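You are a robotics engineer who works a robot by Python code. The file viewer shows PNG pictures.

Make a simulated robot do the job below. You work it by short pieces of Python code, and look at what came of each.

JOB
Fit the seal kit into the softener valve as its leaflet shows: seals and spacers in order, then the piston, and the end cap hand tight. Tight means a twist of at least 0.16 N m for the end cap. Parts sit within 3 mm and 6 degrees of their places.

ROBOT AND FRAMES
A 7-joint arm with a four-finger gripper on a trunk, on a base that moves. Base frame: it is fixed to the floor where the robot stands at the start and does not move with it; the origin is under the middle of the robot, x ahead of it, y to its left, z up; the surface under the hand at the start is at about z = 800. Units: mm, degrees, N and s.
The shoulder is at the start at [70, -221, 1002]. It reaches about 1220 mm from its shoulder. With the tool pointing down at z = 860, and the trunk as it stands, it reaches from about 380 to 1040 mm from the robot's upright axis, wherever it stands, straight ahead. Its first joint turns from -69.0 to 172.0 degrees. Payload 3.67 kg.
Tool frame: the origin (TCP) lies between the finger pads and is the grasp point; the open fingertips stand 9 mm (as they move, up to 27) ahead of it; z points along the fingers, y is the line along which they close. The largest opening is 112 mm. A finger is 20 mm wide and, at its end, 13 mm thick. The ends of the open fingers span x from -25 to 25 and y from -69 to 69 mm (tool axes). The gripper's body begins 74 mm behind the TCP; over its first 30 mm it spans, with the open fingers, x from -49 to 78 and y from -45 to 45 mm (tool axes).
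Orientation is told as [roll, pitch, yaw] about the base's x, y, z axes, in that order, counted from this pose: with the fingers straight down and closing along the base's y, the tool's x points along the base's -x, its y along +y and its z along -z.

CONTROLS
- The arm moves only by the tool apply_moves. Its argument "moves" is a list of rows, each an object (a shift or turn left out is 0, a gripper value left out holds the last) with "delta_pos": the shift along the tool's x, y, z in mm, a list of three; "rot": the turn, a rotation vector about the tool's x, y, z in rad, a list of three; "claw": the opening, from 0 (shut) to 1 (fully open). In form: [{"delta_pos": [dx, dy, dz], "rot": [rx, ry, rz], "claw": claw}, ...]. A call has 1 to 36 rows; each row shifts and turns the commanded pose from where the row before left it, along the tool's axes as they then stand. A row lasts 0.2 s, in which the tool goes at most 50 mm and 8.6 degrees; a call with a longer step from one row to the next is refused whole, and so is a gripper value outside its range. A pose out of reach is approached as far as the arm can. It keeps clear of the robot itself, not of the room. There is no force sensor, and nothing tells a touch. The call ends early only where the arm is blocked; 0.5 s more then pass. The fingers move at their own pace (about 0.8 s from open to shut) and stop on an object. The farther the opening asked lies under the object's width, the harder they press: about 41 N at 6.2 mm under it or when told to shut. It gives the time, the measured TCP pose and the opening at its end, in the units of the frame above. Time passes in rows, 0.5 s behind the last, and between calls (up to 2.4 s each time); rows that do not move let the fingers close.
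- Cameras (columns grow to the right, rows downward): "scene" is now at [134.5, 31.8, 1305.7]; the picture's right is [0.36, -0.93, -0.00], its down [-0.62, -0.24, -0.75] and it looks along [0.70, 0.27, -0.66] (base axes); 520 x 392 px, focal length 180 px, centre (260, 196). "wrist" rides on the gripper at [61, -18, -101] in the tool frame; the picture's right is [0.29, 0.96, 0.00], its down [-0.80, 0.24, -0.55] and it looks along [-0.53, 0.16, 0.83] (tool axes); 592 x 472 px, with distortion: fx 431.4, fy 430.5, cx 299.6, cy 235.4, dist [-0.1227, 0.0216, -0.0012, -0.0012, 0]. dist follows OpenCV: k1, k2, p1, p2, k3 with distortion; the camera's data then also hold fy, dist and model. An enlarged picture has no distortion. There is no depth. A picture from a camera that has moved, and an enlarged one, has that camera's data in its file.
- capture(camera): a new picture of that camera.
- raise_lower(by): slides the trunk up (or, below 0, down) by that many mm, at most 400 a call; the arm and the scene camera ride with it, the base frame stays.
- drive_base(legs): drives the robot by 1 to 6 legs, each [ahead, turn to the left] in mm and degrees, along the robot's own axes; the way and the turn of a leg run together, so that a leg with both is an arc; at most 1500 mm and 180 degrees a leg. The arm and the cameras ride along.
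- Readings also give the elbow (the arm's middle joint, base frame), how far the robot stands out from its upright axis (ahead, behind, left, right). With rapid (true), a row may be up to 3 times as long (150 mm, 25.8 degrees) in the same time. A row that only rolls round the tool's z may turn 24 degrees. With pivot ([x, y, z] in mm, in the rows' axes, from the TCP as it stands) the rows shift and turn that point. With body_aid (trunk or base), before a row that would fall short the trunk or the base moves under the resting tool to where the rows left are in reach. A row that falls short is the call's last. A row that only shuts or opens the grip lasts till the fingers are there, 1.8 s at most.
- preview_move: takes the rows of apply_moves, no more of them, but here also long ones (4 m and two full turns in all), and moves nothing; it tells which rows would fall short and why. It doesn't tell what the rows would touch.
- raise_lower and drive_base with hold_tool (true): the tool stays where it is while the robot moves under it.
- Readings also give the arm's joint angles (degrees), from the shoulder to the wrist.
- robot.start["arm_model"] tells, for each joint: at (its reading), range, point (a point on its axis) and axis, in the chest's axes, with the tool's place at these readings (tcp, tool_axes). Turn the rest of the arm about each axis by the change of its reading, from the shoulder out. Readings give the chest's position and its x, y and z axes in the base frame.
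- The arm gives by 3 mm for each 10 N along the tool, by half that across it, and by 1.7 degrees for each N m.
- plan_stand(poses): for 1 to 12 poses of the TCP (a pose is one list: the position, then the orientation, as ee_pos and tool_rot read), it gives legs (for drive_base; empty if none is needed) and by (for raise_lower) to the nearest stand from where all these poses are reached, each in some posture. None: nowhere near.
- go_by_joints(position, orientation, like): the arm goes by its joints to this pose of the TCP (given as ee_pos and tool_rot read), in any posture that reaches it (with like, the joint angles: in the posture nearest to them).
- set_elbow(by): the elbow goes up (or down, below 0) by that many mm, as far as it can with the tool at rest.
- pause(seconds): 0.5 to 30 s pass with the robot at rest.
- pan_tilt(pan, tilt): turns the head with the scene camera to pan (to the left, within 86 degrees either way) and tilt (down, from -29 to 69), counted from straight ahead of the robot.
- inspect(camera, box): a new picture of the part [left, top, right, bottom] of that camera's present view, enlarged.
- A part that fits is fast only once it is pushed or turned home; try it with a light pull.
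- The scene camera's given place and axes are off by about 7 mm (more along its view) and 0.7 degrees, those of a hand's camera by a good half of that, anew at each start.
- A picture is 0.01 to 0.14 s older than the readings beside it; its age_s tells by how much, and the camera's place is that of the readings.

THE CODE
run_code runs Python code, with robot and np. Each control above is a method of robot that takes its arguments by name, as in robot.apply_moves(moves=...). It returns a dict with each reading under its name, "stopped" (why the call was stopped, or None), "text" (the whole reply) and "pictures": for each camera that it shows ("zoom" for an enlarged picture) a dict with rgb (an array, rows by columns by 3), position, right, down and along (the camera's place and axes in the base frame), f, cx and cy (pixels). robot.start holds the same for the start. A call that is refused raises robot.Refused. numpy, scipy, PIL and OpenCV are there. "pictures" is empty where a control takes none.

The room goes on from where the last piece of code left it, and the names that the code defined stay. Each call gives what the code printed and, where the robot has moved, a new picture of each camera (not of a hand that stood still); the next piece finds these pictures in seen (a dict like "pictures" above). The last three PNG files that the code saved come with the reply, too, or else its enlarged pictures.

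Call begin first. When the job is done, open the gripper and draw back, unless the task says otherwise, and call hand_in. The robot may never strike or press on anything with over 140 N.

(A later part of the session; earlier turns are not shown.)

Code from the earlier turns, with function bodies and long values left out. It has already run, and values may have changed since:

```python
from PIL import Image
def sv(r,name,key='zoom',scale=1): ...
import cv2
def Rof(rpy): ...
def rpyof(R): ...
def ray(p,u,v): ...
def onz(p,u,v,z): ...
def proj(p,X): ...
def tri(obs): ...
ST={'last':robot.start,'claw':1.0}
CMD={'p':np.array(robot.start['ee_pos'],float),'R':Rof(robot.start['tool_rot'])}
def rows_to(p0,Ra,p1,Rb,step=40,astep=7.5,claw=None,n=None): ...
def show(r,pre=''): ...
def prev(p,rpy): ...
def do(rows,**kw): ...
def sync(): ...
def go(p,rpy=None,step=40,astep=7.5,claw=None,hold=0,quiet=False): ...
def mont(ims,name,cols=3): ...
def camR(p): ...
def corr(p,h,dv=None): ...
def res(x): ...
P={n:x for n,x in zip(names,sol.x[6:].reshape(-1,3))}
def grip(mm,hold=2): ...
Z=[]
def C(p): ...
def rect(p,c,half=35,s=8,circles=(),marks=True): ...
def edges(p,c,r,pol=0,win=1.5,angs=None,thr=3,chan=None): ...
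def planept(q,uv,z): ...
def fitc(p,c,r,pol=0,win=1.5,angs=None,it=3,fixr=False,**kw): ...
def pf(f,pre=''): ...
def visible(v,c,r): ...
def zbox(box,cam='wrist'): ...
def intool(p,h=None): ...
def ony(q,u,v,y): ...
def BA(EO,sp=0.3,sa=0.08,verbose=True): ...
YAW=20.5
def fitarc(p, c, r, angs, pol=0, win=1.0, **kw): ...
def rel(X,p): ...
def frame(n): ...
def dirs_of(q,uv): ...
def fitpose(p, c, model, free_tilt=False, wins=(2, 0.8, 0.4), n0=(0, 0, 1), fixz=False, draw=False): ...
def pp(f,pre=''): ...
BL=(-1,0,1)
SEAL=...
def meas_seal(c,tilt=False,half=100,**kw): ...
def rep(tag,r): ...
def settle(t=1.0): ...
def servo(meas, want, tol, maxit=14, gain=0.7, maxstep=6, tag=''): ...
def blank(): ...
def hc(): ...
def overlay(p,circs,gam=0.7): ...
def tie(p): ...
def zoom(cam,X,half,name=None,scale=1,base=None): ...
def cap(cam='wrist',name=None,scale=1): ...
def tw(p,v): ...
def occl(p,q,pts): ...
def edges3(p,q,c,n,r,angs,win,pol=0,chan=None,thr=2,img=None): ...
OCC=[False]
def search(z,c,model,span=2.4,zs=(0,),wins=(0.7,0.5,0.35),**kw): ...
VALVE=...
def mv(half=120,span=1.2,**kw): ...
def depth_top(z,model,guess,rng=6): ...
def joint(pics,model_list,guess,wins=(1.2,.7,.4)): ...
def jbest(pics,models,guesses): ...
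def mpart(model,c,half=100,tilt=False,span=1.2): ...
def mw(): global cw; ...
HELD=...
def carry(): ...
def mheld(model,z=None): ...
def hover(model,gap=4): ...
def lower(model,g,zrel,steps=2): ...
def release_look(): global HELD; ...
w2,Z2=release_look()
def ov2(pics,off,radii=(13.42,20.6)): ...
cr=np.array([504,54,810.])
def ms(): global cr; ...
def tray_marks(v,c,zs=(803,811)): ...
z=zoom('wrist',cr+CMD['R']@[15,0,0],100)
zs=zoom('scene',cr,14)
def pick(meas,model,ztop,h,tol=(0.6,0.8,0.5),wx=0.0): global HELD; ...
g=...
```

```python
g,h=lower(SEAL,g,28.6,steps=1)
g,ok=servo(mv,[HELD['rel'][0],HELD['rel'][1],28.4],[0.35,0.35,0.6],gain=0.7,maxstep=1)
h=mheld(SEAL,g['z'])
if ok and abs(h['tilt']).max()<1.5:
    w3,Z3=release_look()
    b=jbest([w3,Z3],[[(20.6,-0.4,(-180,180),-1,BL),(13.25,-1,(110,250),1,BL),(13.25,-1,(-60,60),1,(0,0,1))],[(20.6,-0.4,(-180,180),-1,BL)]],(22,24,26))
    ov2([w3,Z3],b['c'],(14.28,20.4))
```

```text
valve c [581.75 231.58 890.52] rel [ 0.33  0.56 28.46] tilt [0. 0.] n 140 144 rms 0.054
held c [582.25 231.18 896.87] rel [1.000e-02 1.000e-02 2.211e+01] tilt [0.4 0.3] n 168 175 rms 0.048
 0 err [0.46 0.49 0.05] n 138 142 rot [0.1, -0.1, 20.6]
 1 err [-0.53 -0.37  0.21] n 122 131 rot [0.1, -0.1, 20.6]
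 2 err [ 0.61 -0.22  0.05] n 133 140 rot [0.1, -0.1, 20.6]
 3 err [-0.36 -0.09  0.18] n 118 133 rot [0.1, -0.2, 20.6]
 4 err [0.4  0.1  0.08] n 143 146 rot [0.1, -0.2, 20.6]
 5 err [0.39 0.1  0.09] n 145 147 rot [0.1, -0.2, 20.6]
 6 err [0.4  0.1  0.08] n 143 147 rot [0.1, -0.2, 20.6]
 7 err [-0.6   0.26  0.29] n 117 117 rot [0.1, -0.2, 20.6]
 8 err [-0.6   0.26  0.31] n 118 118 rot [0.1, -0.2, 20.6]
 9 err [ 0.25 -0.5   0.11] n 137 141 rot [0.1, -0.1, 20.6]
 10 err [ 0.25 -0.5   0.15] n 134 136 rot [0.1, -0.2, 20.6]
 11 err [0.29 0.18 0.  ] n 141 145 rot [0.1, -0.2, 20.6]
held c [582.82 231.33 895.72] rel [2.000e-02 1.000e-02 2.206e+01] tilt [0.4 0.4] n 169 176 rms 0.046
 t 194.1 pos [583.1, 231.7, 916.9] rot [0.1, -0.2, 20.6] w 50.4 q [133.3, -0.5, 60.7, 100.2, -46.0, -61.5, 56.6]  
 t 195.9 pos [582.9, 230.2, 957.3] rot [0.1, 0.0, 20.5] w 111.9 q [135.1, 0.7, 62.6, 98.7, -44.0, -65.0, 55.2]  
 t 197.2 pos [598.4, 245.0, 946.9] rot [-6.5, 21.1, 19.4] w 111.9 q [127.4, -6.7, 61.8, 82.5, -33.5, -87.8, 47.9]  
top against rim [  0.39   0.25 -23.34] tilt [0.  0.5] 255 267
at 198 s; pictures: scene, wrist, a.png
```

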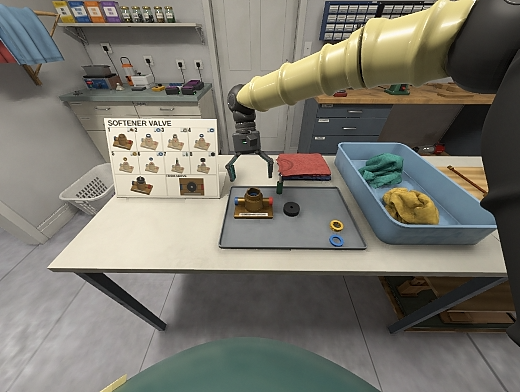

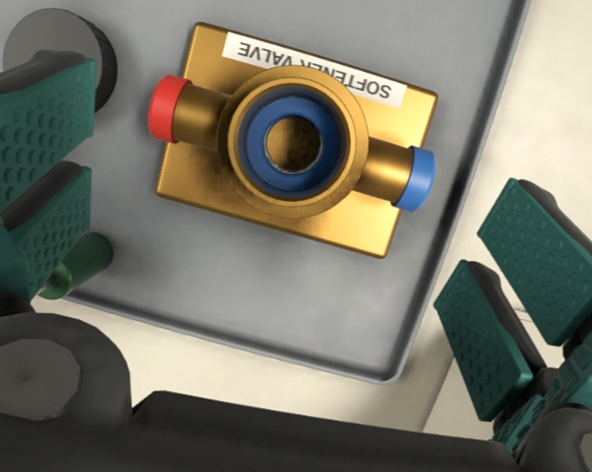

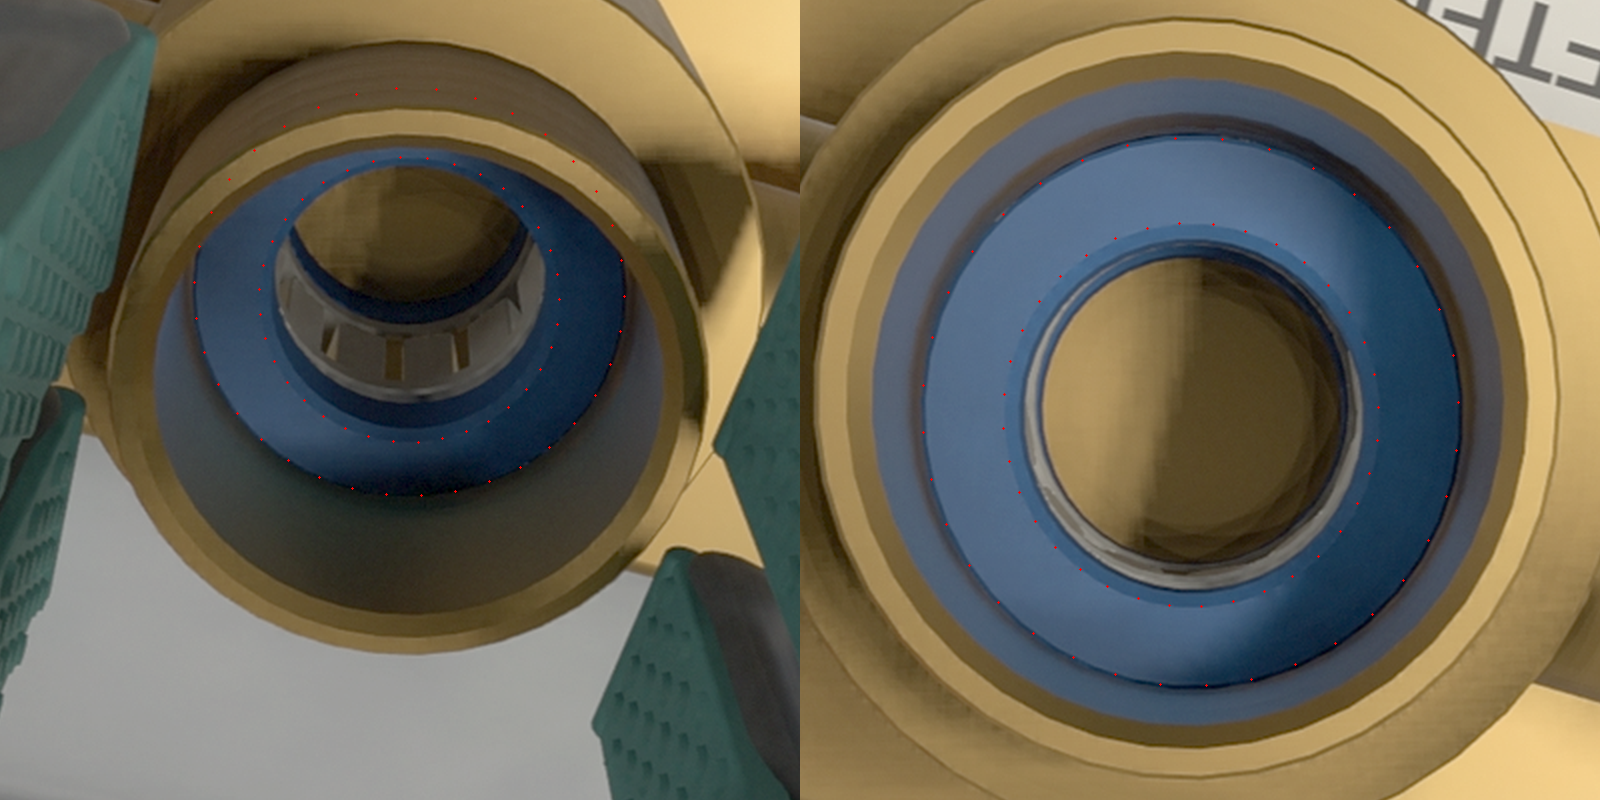

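```python
go([582,232,960],[0,0,YAW],quiet=True); grip(54,hold=0)
go([606,-63,960],quiet=True); go([606,-63,865],step=30,hold=1); settle()
YC=(1,0.3,-1)
YE=[(13.42,0,(-180,180),1,(1,1,0)),(20.6,0,(-80,80),-1,YC),(20.6,0,(130,230),-1,(1,1,0))]
cy=P['yel'].copy()
def my():
    global cy
    g=mpart(YE,cy); cy=g['c'].copy(); return g
g=my(); pp(g); print(ST['last']['elbow'])
zs=zoom('scene',cy,40)
mont([g['im'],zs['rgb']],'a.png',2)
```

```text
t 199.5 pos [580.2, 231.5, 959.6] rot [0.0, -0.2, 20.6] w 54.2 q [135.6, 0.5, 62.5, 99.1, -43.8, -64.6, 55.4]  
 t 203.1 pos [606.3, -63.9, 864.5] rot [-0.2, -0.2, 20.5] w 54.2 q [135.5, 27.7, 46.6, 120.1, -60.2, -58.2, 47.7]  
 c [605.69 -63.78 815.14] rel [-0.88  0.34 49.44] tilt [0. 0.] n 183 186 rms 0.045
[420.3, -440.2, 1324.2]
at 204 s; pictures: scene, wrist, a.png
```

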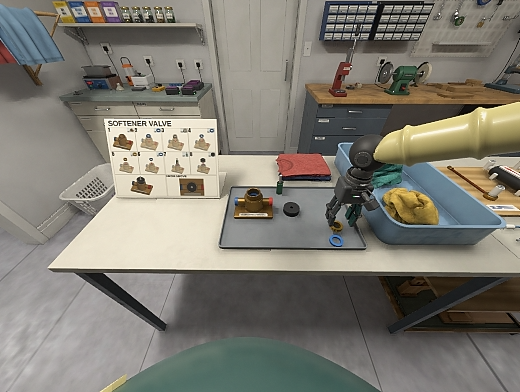

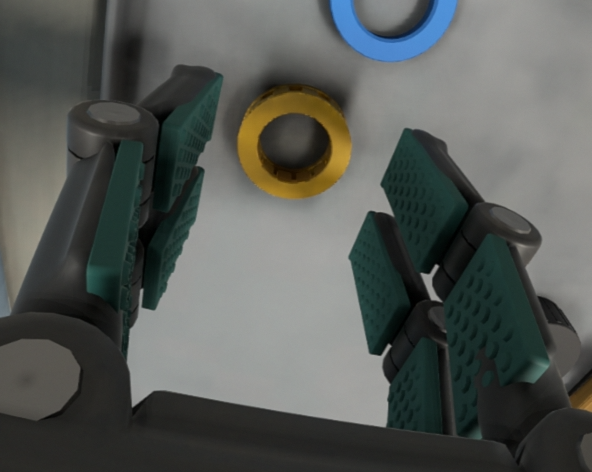

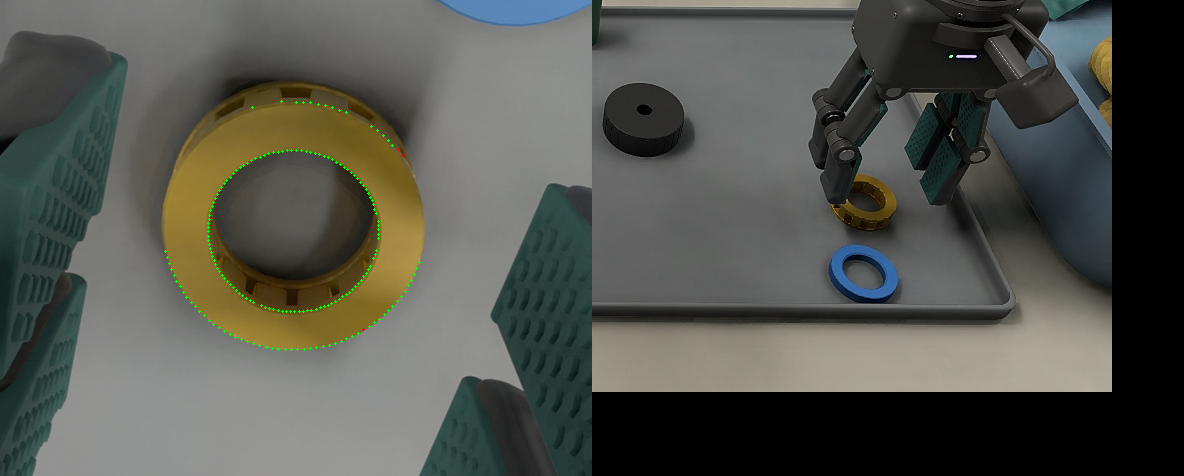

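```python
if pick(my,YE,21.0,13.5,tol=(0.6,0.8,0.7)):
    carry(); g,ok=hover(YE)
```

```text
0 err [-0.64 -0.28  0.71] n 191 195 rot [-0.2, -0.2, 20.5]
 1 err [ 0.4   0.01 -0.51] n 190 194 rot [-0.2, -0.2, 20.5]
 t 209.1 pos [606.1, -62.6, 836.7] rot [-0.2, -0.2, 20.5] w 39.6 q [133.7, 26.8, 45.4, 120.4, -62.4, -55.9, 49.0]  
gripped c [606.71 -64.41 815.83] rel [ 0.3  -0.04 20.43] tilt [-0.  -0.2] n 178 184 rms 0.044
held c [580.25 230.36 915.39] rel [ 2.300e-01 -2.000e-02  2.054e+01] tilt [ 0.  -0.2] n 142 165 rms 0.047
valve c [583.08 231.55 891.07] rel [-2.8   0.09 44.87] tilt [0. 0.] n 117 130 rms 0.058
 0 err [ 0.72 -0.6   0.71] n 145 152 rot [0.2, -0.2, 20.5]
 1 err [0.87 0.54 0.36] n 150 158 rot [0.2, -0.2, 20.5]
 2 err [ 0.02 -0.26 -0.17] n 141 149 rot [0.2, -0.2, 20.5]
at 222 s; pictures: scene, wrist, a.png
```

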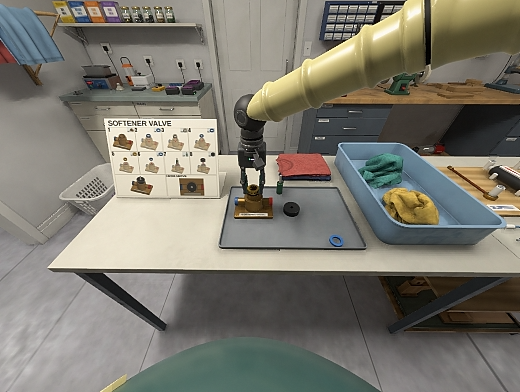

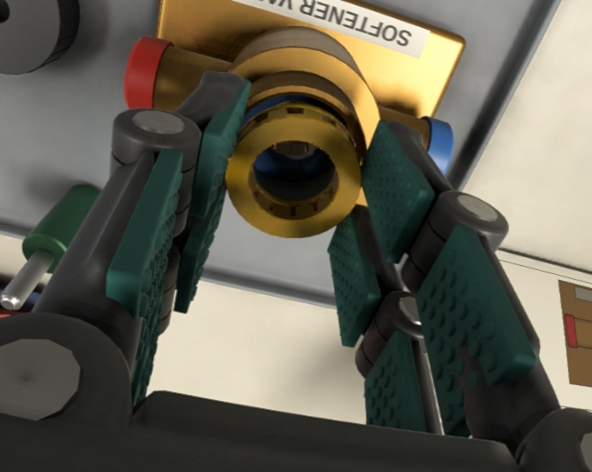

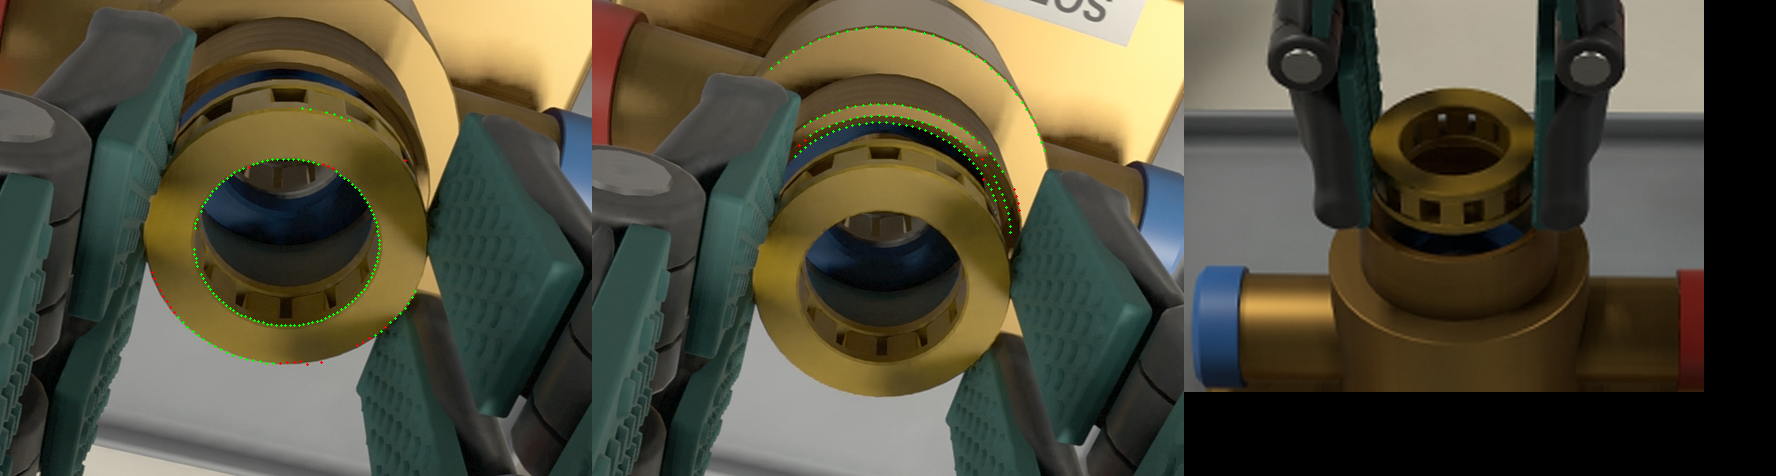

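```python
g,h=lower(YE,g,28.7,steps=2)
if abs(h['tilt']).max()<1.5 and np.hypot(*(g['rel']-h['rel'])[:2])<0.75 and g['rel'][2]<30:
    w4,Z4=release_look()
    b=jbest([w4,Z4],[[(13.42,0,(-180,180),1,(1,1,0)),(20.6,0,(-180,180),-1,(1,1,0))]]*2,(9,10.5,12))
    ov2([w4,Z4],b['c'])
```

```text
valve c [582.11 231.64 889.97] rel [-0.62  0.16 32.87] tilt [0. 0.] n 99 103 rms 0.045
held c [581.31 231.11 902.38] rel [ 0.27 -0.04 20.45] tilt [ 0.1 -0.1] n 149 170 rms 0.044
valve c [582.5  232.01 889.43] rel [ 0.19 -0.26 28.86] tilt [0. 0.] n 107 122 rms 0.044
held c [582.39 232.17 897.81] rel [ 0.22 -0.06 20.48] tilt [ 0.4 -0.1] n 153 171 rms 0.05
 t 226.9 pos [581.6, 231.9, 919.0] rot [0.2, -0.2, 20.5] w 49.6 q [133.5, -0.5, 60.7, 100.2, -45.9, -61.4, 56.6]  
 t 228.7 pos [583.5, 231.8, 958.9] rot [0.1, -0.4, 20.6] w 112.3 q [135.1, 0.6, 62.6, 98.7, -44.1, -65.0, 55.3]  
 t 230.0 pos [598.2, 243.8, 946.6] rot [-6.6, 21.0, 19.2] w 112.3 q [127.2, -6.6, 61.9, 82.5, -33.8, -87.9, 48.0]  
top against rim [ -0.19   0.2  -11.46] tilt [-0.8  0.2] 284 415
at 231 s; pictures: scene, wrist, a.png
```

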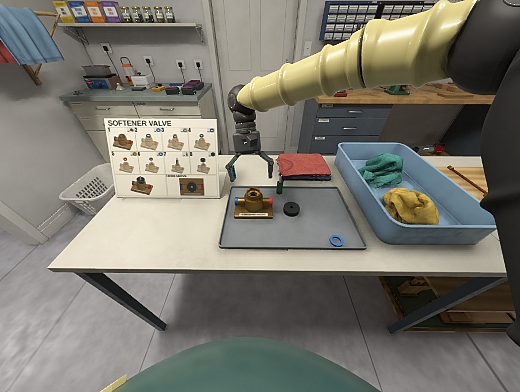

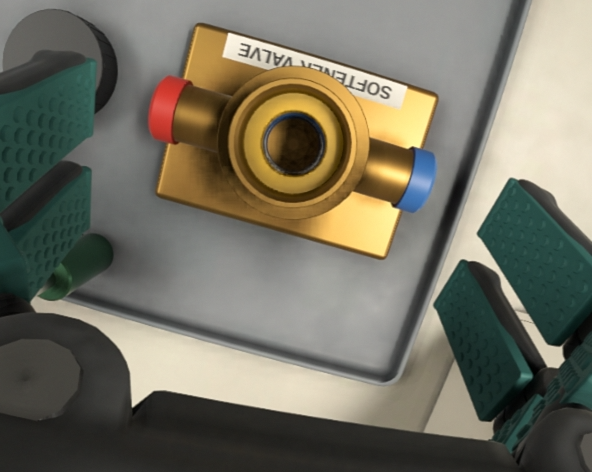

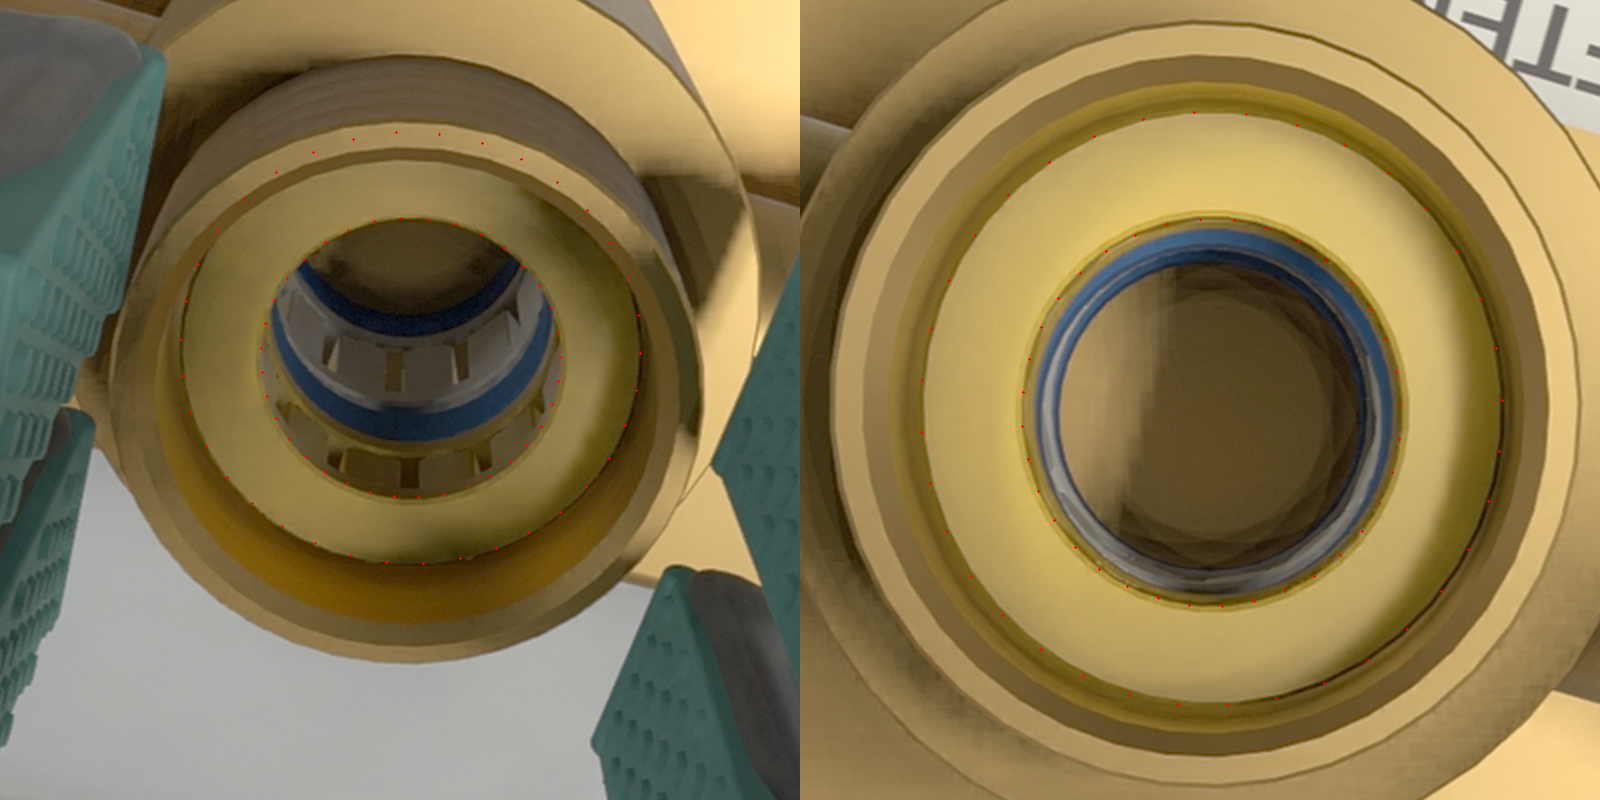

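```python
go([582,232,960],[0,0,YAW],quiet=True); grip(54,hold=0)
go([546.7,-67.6,960],quiet=True); go([546.7,-67.6,855],step=30,hold=1); settle()
cr=np.array([546.7,-67.6,810.])
g=ms(); pp(g)
z=zoom('wrist',cr+CMD['R']@[15,0,0],100); g=search(z,cr,SEAL,span=1.2,wins=(1.2,.7,.4))
def tray_marks(v,c,zs=(803,812)):
    im=np.ascontiguousarray(v['rgb'].copy()); Ry=Rof([0,0,YAW])
    for zz,col in zip(zs,((255,0,0),(0,255,0))):
        for y in np.arange(-40,41,2):
            u,vv=proj(C(v),np.r_[c[:2],zz]+Ry@[25,y,0])[0]; cv2.circle(im,(int(u),int(vv)),1,col,-1)
    return im
zs=zoom('scene',cr,14)
mont([tray_marks(z,g['c']),zs['rgb']],'a.png',2)
```

```text
t 232.5 pos [580.5, 231.9, 959.2] rot [0.1, -0.2, 20.5] w 53.8 q [135.6, 0.6, 62.4, 99.2, -43.8, -64.4, 55.5]  
 t 235.9 pos [546.5, -67.7, 853.3] rot [0.0, 0.0, 20.4] w 53.8 q [138.3, 28.6, 45.6, 128.1, -62.0, -55.2, 53.3]  
 c [545.81 -68.35 810.34] rel [-0.94  0.9  42.56] tilt [0. 0.] n 160 161 rms 0.032
at 237 s; pictures: scene, wrist, a.png
```

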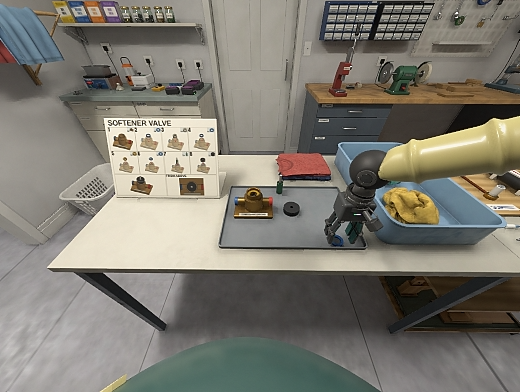

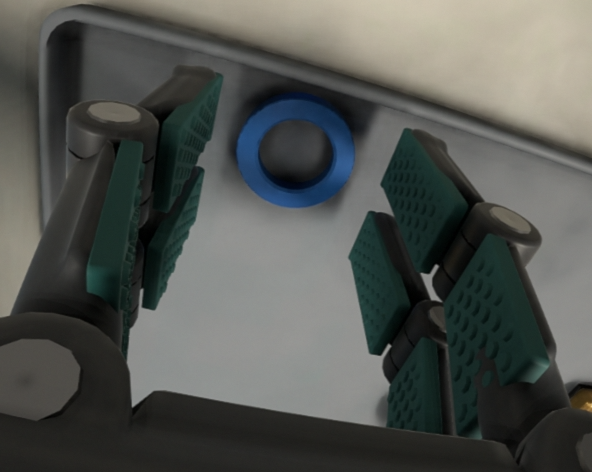

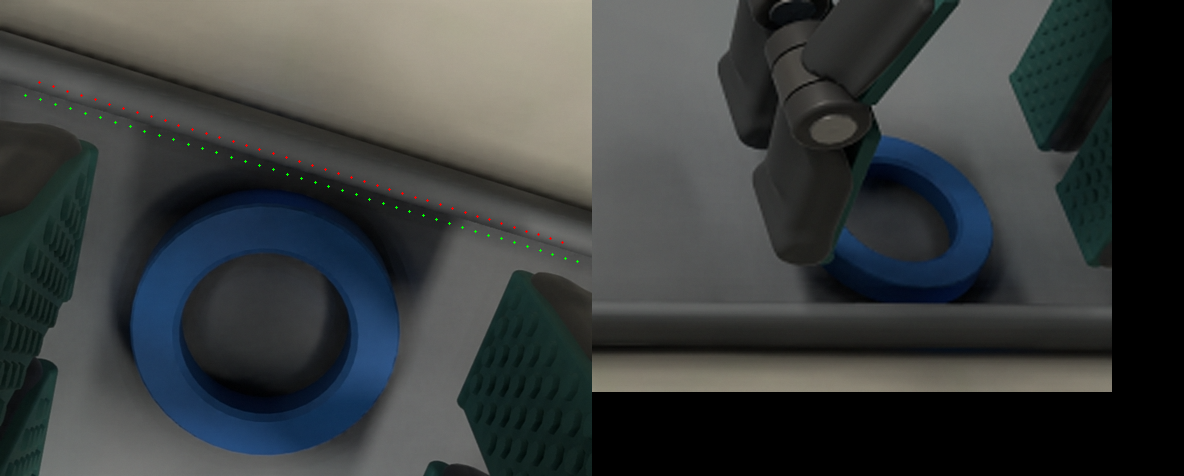

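```python
g=ms(); go(CMD['p']+CMD['R']@(g['rel']-[1.3,0,33]),step=8,quiet=True)
g,ok=servo(ms,[1.2,0,33],[0.45,0.8,1.2])
if ok and pick(ms,SEAL,23.2,8,tol=(0.45,0.8,0.6),wx=1.0):
    carry(); g,ok=hover(SEAL)
```

```text
0 err [ 0.35 -0.82 -0.22] n 155 157 rot [0.0, 0.0, 20.4]
 1 err [ 0.32 -0.82 -0.21] n 154 160 rot [0.0, 0.0, 20.4]
 2 err [-0.64  0.51  0.6 ] n 153 157 rot [0.0, 0.0, 20.4]
 3 err [ 0.41 -0.21 -0.61] n 155 160 rot [0.0, 0.0, 20.4]
 0 err [-0.16  0.45  2.08] n 153 155 rot [0.0, 0.0, 20.4]
 1 err [-0.16 -0.27  0.  ] n 154 157 rot [0.0, 0.0, 20.4]
 t 248.7 pos [547.7, -66.3, 833.8] rot [0.0, 0.0, 20.4] w 40.0 q [136.6, 27.7, 44.8, 128.2, -64.1, -53.5, 54.7]  
gripped c [545.26 -67.78 811.34] rel [ 0.8   0.04 23.33] tilt [-0.2 -0.3] n 153 157 rms 0.034
held c [580.84 229.33 908.63] rel [ 0.86  0.07 23.22] tilt [-0.1  0.3] n 167 174 rms 0.055
valve c [583.93 230.33 890.37] rel [-2.37 -0.08 41.49] tilt [0. 0.] n 111 117 rms 0.055
 0 err [0.05 0.2  0.9 ] n 146 152 rot [0.1, 0.0, 20.4]
at 258 s; pictures: scene, wrist, a.png
```

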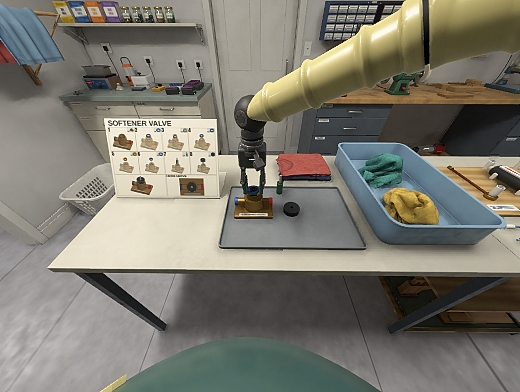

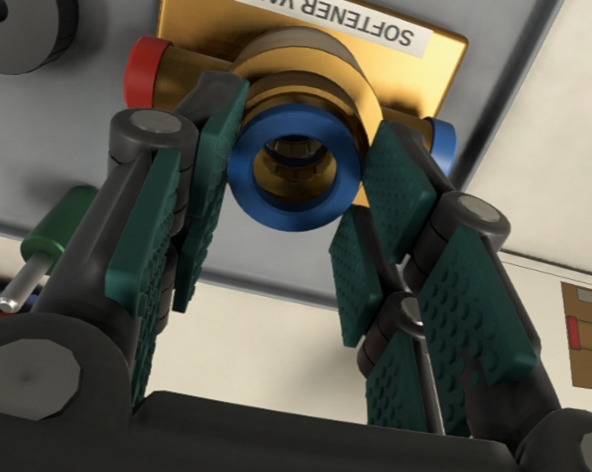

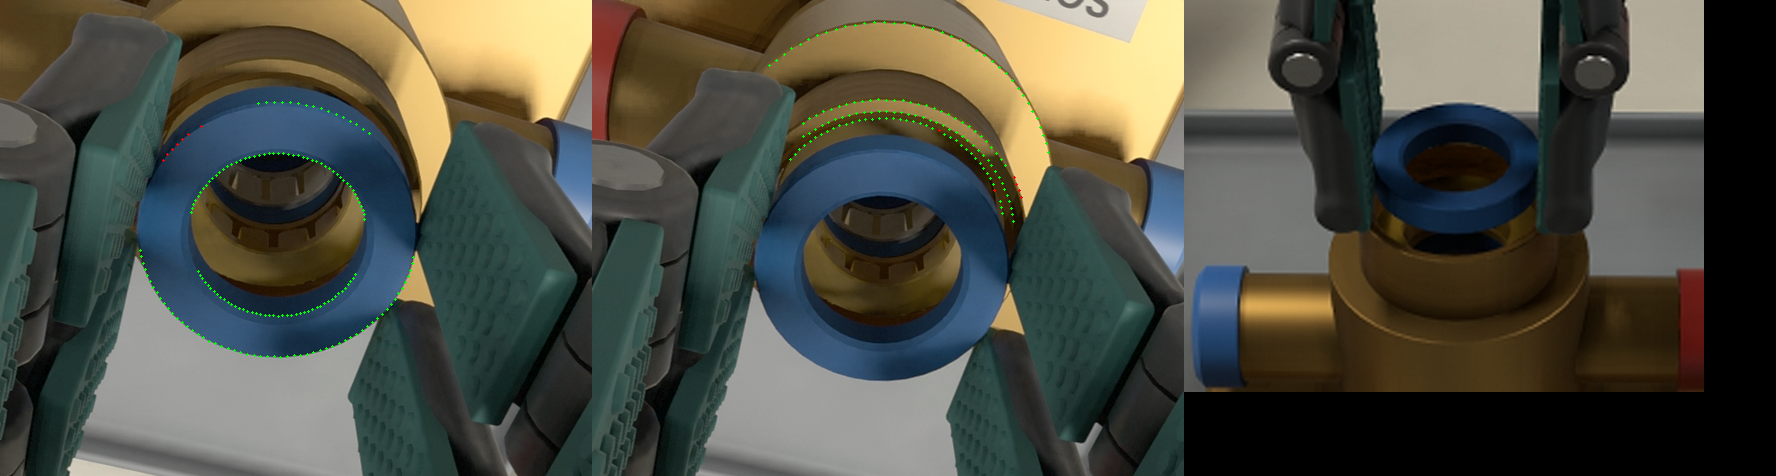

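```python
g,h=lower(SEAL,g,28.8,steps=1)
g,ok=servo(mv,[HELD['rel'][0],HELD['rel'][1],28.5],[0.45,0.45,0.6],gain=0.6,maxstep=1)
h=mheld(SEAL,g['z'])
if ok and abs(h['tilt']).max()<1.5:
    w5,Z5=release_look()
    b=jbest([w5,Z5],[[(20.6,-0.4,(-180,180),-1,BL),(13.25,-1,(110,250),1,BL),(13.25,-1,(-60,60),1,(0,0,1))],[(20.6,-0.4,(-180,180),-1,BL)]],(2,2.9))
    ov2([w5,Z5],b['c'],(14.28,20.4))
```

```text
valve c [582.44 232.24 890.28] rel [ 1.28  0.44 28.87] tilt [0. 0.] n 142 146 rms 0.047
held c [582.9  231.95 896.13] rel [ 0.94  0.03 23.02] tilt [0.2 0.1] n 167 177 rms 0.048
 0 err [0.41 0.38 0.44] n 140 146 rot [0.1, 0.0, 20.4]
held c [582.92 231.96 896.13] rel [9.400e-01 2.000e-02 2.303e+01] tilt [ 0.2 -0. ] n 167 175 rms 0.049
 t 262.9 pos [585.5, 233.1, 918.3] rot [0.1, 0.0, 20.4] w 49.6 q [133.8, -0.7, 60.3, 100.0, -45.3, -61.2, 56.0]  
 t 264.6 pos [583.9, 233.4, 957.5] rot [0.1, 0.0, 20.4] w 111.8 q [135.6, 0.3, 62.1, 98.6, -43.4, -64.6, 54.8]  
 t 265.9 pos [597.6, 244.0, 946.7] rot [-6.6, 21.0, 19.3] w 111.8 q [127.2, -6.5, 61.9, 82.5, -33.7, -87.8, 48.0]  
top against rim [ 0.3  -0.23 -2.75] tilt [-0.6 -0.1] 319 327
at 266 s; pictures: scene, wrist, a.png
```

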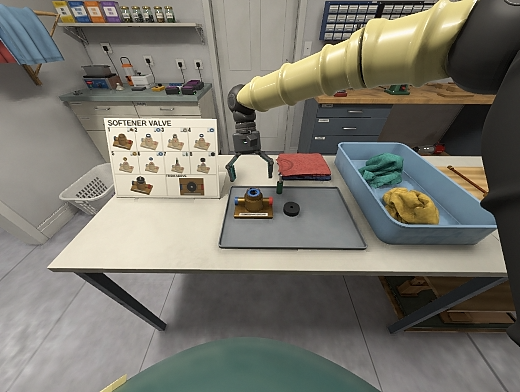

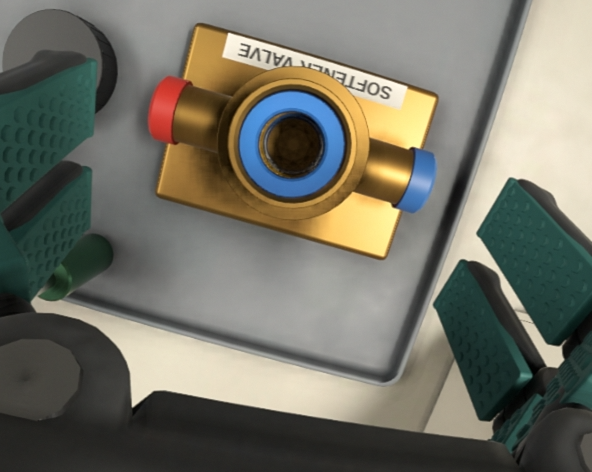

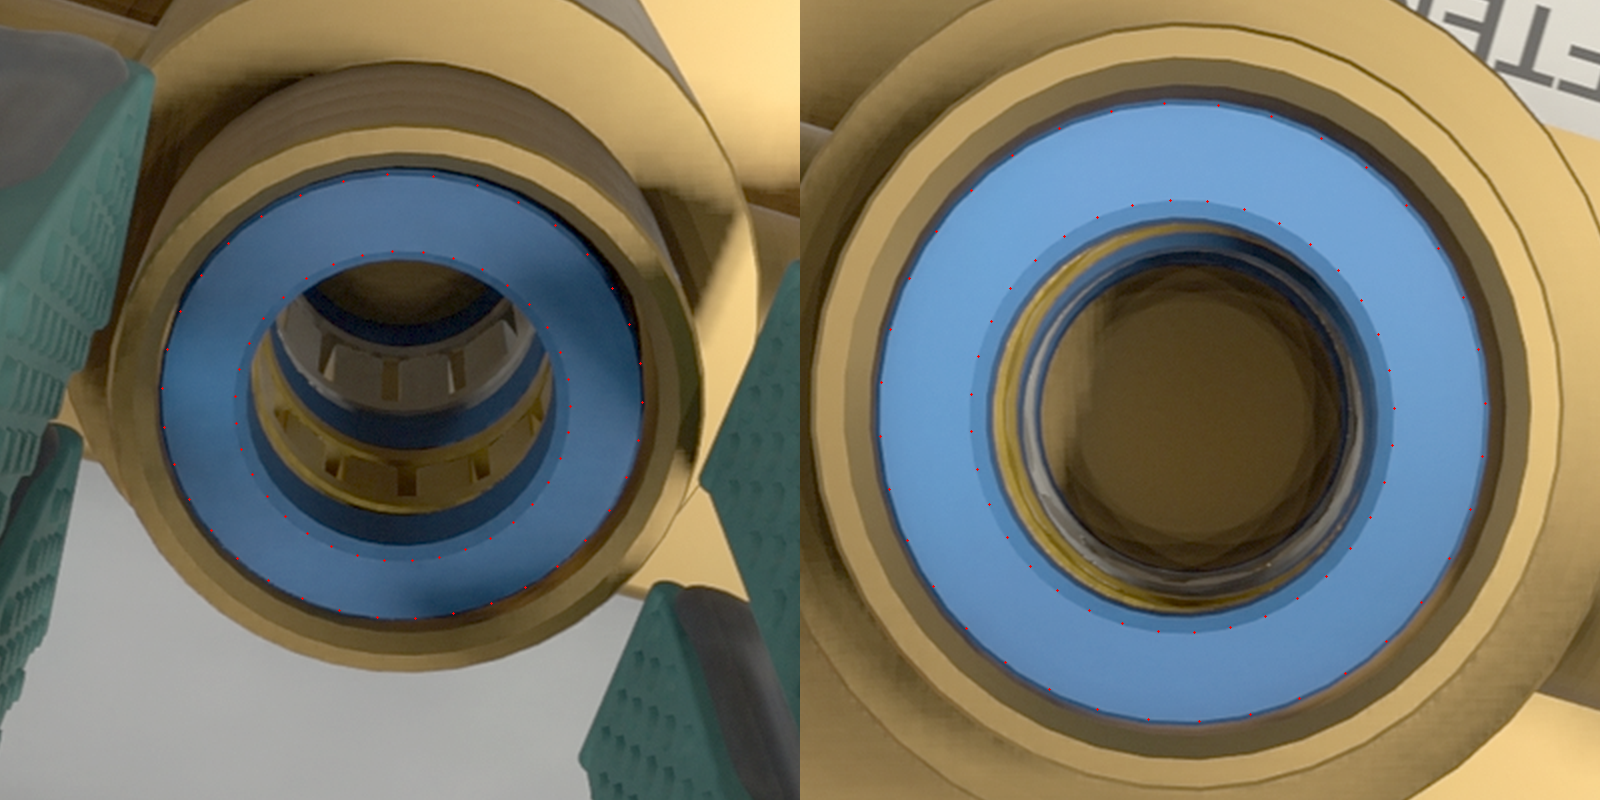

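```python
go([582,232,965],[0,0,YAW],quiet=True); grip(50,hold=0)
go([707.5,170.5,965],quiet=True); go([707.5,170.5,915],step=20,hold=1); settle()
zp=zoom('wrist',[707.5,170.5,850],110)
zs=zoom('scene',[707.5,170.5,850],20)
mont([zp['rgb'],zs['rgb'],rect(zp,[707.5,170.5,856],20,12,circles=(12,))],'a.png',3)
```

```text
t 268.2 pos [579.9, 233.0, 963.4] rot [0.1, -0.2, 20.5] w 50.3 q [136.0, 0.6, 62.5, 99.0, -43.3, -64.8, 55.1]  
 t 270.6 pos [706.5, 171.0, 913.5] rot [0.1, -0.1, 20.3] w 50.3 q [127.9, 3.9, 56.4, 90.3, -48.2, -66.0, 44.9]
at 272 s; pictures: scene, wrist, a.png
```

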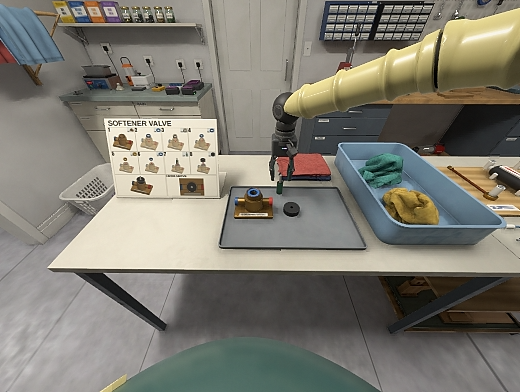

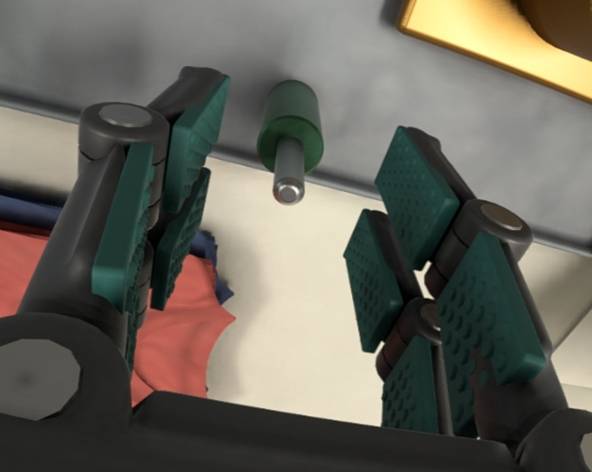

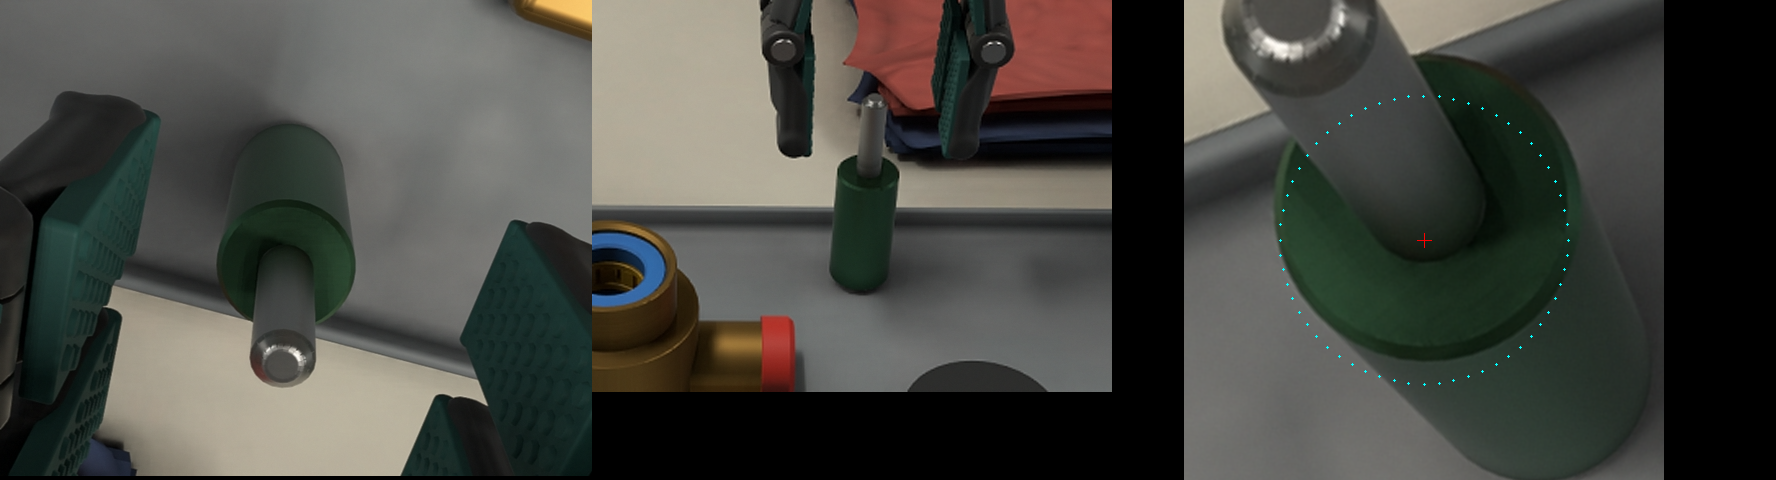

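```python
pa=CMD['p'].copy()
go(pa+CMD['R']@[50,0,0],step=15,hold=1,quiet=True); settle()
zq=zoom('wrist',[709.5,170,850],100)
go(pa,step=15,quiet=True)
GR=(-1,2,-1)
res_=[]
for z in (zp,zq,Z[3]):
    out=[]
    for zz in (853,856,859):
        q=C(z); c=np.array([709.8,170,zz]); az=np.degrees(np.arctan2(c[1]-q['position'][1],c[0]-q['position'][0]))
        try:
            f=fitc(z,c,12.6,win=1.5,angs=az+np.r_[np.arange(35,95,2),np.arange(-95,-35,2)],pol=-1,chan=GR); out.append((zz,f['c'][:2].round(2),round(f['r'],2),f['n']))
        except Exception as e: pass
    print(out)
mont([zq['rgb'],rect(zq,[709.8,170,856],20,12,circles=(12.6,)),rect(zp,[709.8,170,856],20,12,circles=(12.6,))],'a.png',3)
print(tri([(C(zp),281,365),(C(Z[3]),846-592,751-476)]))
```

```text
[(853, array([711.36, 171.43]), np.float64(12.51), 54), (856, array([710.34, 170.73]), np.float64(12.27), 56), (859, array([709.33, 170.02]), np.float64(12.03), 56)]
[(853, array([713.53, 172.89]), np.float64(11.09), 29), (856, array([711.63, 171.87]), np.float64(10.86), 30), (859, array([708.08, 169.96]), np.float64(13.75), 37)]
[(853, array([710.66, 168.25]), np.float64(12.45), 42), (856, array([709.45, 168.99]), np.float64(12.29), 42), (859, array([708.28, 169.73]), np.float64(12.14), 42)]
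(array([708.56850369, 169.40130342, 895.16231993]), [array([ 3.1, -5.1]), array([-1.1,  4.8])])
at 275 s; pictures: scene, wrist, a.png
```

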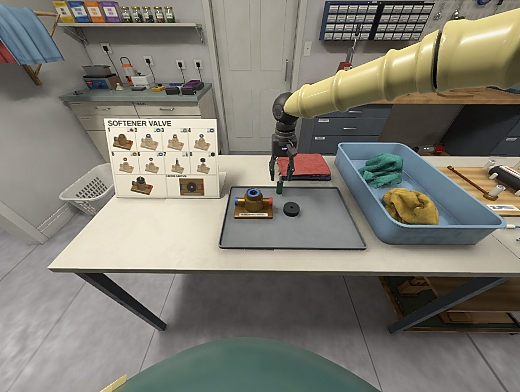

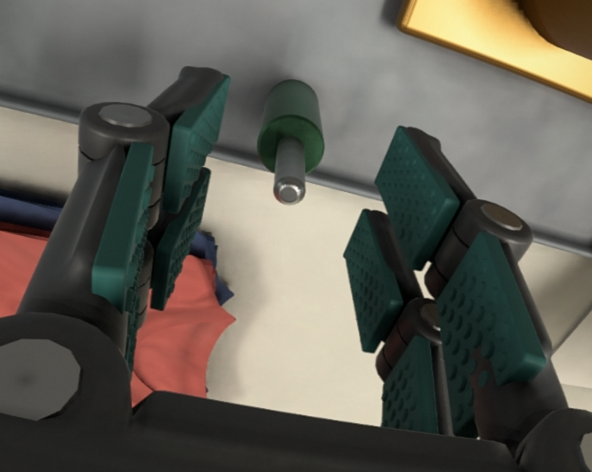

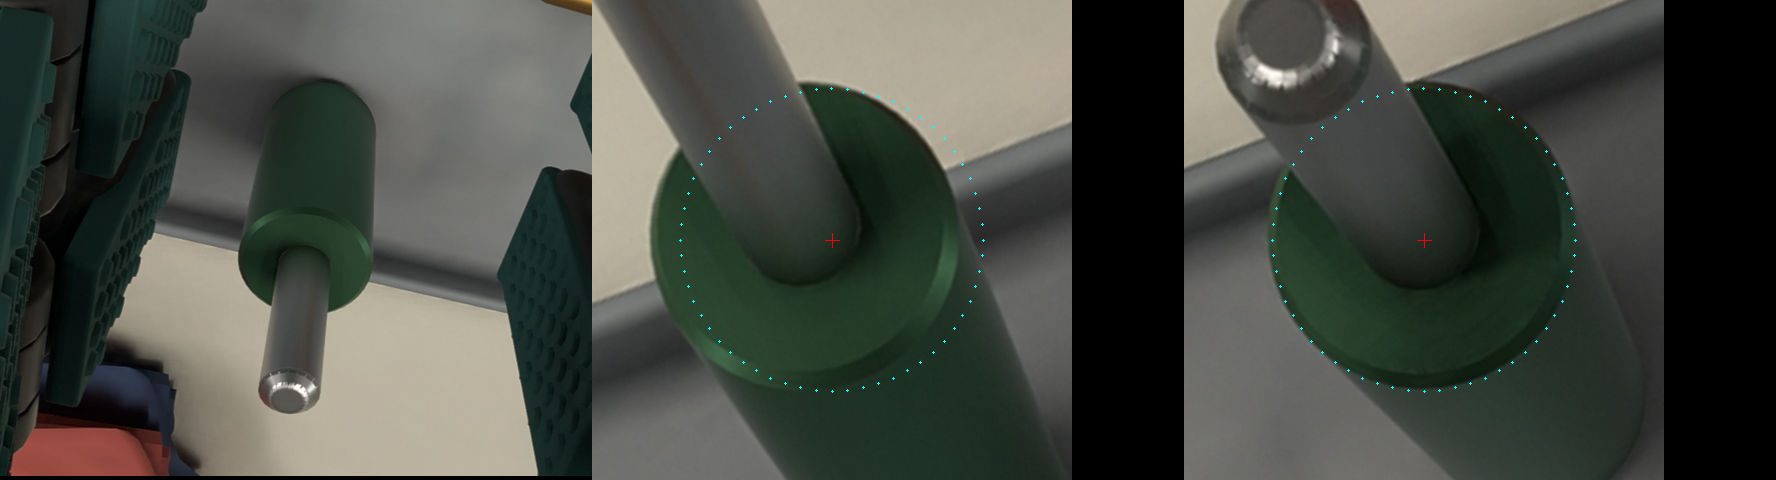

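```python
PI=[(12.6,-1,(28,180),0,None),(12.6,-1,(-180,-28),0,None),(11.6,0,(100,260),0,None)]
for z in (zp,zq):
    g=search(z,np.array([709.7,170.5,857.5]),PI,span=1.2,wins=(0.6,.45,.3),draw=True); pp(g)
cp=np.array([709.7,170.3,857.5])
def mp(tilt=False):
    global cp
    z=zoom('wrist',cp,100); g=search(z,cp,PI,span=1.2,wins=(0.6,.45,.3),draw=True,free_tilt=tilt); g['z']=z; cp=g['c'].copy(); return g
settle(); g=mp(); pp(g)
go(CMD['p']+CMD['R']@(g['rel']-[0,0,14.5]),step=10,quiet=True)
g,ok=servo(mp,[0,0,13.5],[0.5,0.6,1.2])
zs=zoom('scene',cp,16)
mont([g['im'],zs['rgb']],'a.png',2)
```

```text
c [709.29 169.56 859.7 ] rel [-3.   -0.71 54.17] tilt [0. 0.] n 153 153 rms 0.036
 c [708.16 171.25 859.99] rel [-52.43  -0.45  54.62] tilt [0. 0.] n 144 149 rms 0.035
 c [707.43 170.03 860.07] rel [-2.99 -0.76 53.45] tilt [0. 0.] n 153 153 rms 0.033
 0 err [-0.46  0.15  2.05] n 153 154 rot [0.1, -0.2, 20.5]
 1 err [-0.14 -0.42  0.38] n 154 154 rot [0.1, -0.2, 20.5]
at 280 s; pictures: scene, wrist, a.png
```

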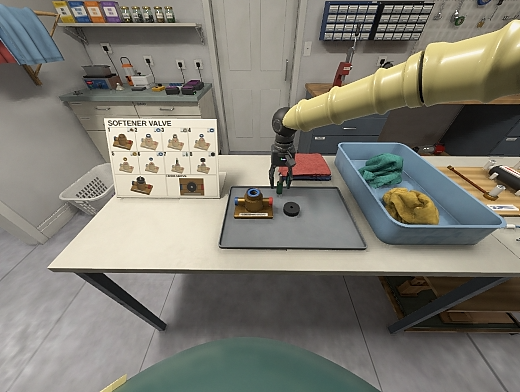

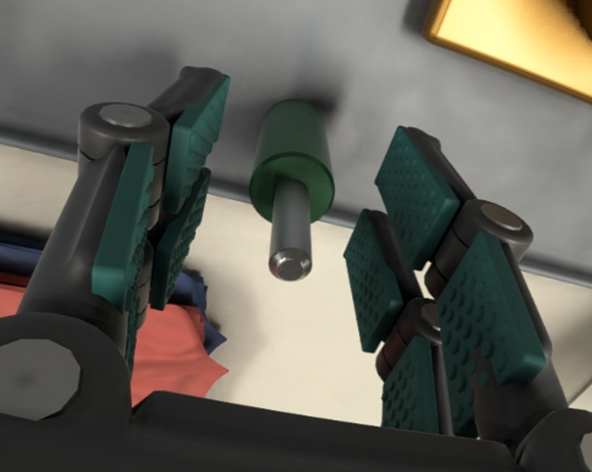

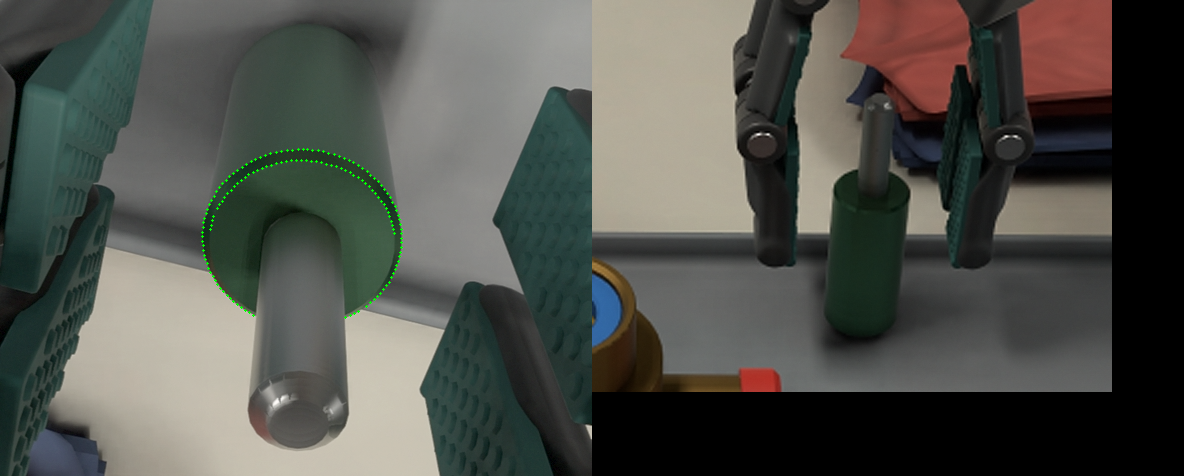

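```python
PI=[(12.75,-1,(28,180),0,None),(12.75,-1,(-180,-28),0,None),(11.75,0,(100,260),0,None)]
g,ok=servo(mp,[0,0,14],[0.45,0.6,1.2])
if ok:
    grip(30,hold=0); grip(20.3,hold=3); settle()
    z=zoom('wrist',cp,110); OCC[0]=True; g=search(z,cp,PI,span=1.2,wins=(0.6,.45,.3),draw=True,free_tilt=True); OCC[0]=False; pp(g,'gripped'); g['z']=z
    zs=zoom('scene',cp,16)
    mont([g['im'],zs['rgb']],'a.png',2)
```

```text
0 err [-0.82 -0.21  1.27] n 153 154 rot [0.1, -0.2, 20.5]
 1 err [-0.44  0.36  0.57] n 153 153 rot [0.1, -0.2, 20.5]
 t 283.2 pos [708.9, 170.7, 872.2] rot [0.1, -0.2, 20.5] w 29.8 q [125.8, 3.1, 54.6, 90.8, -49.7, -63.0, 45.6]  
 t 284.4 pos [709.7, 171.0, 873.3] rot [0.1, -0.1, 20.5] w 23.5 q [125.8, 3.0, 54.7, 90.7, -49.6, -63.0, 45.6]  
gripped c [709.64 170.6  858.82] rel [ 0.03 -0.09 13.9 ] tilt [0.7 2.2] n 71 74 rms 0.036
at 285 s; pictures: scene, wrist, a.png
```

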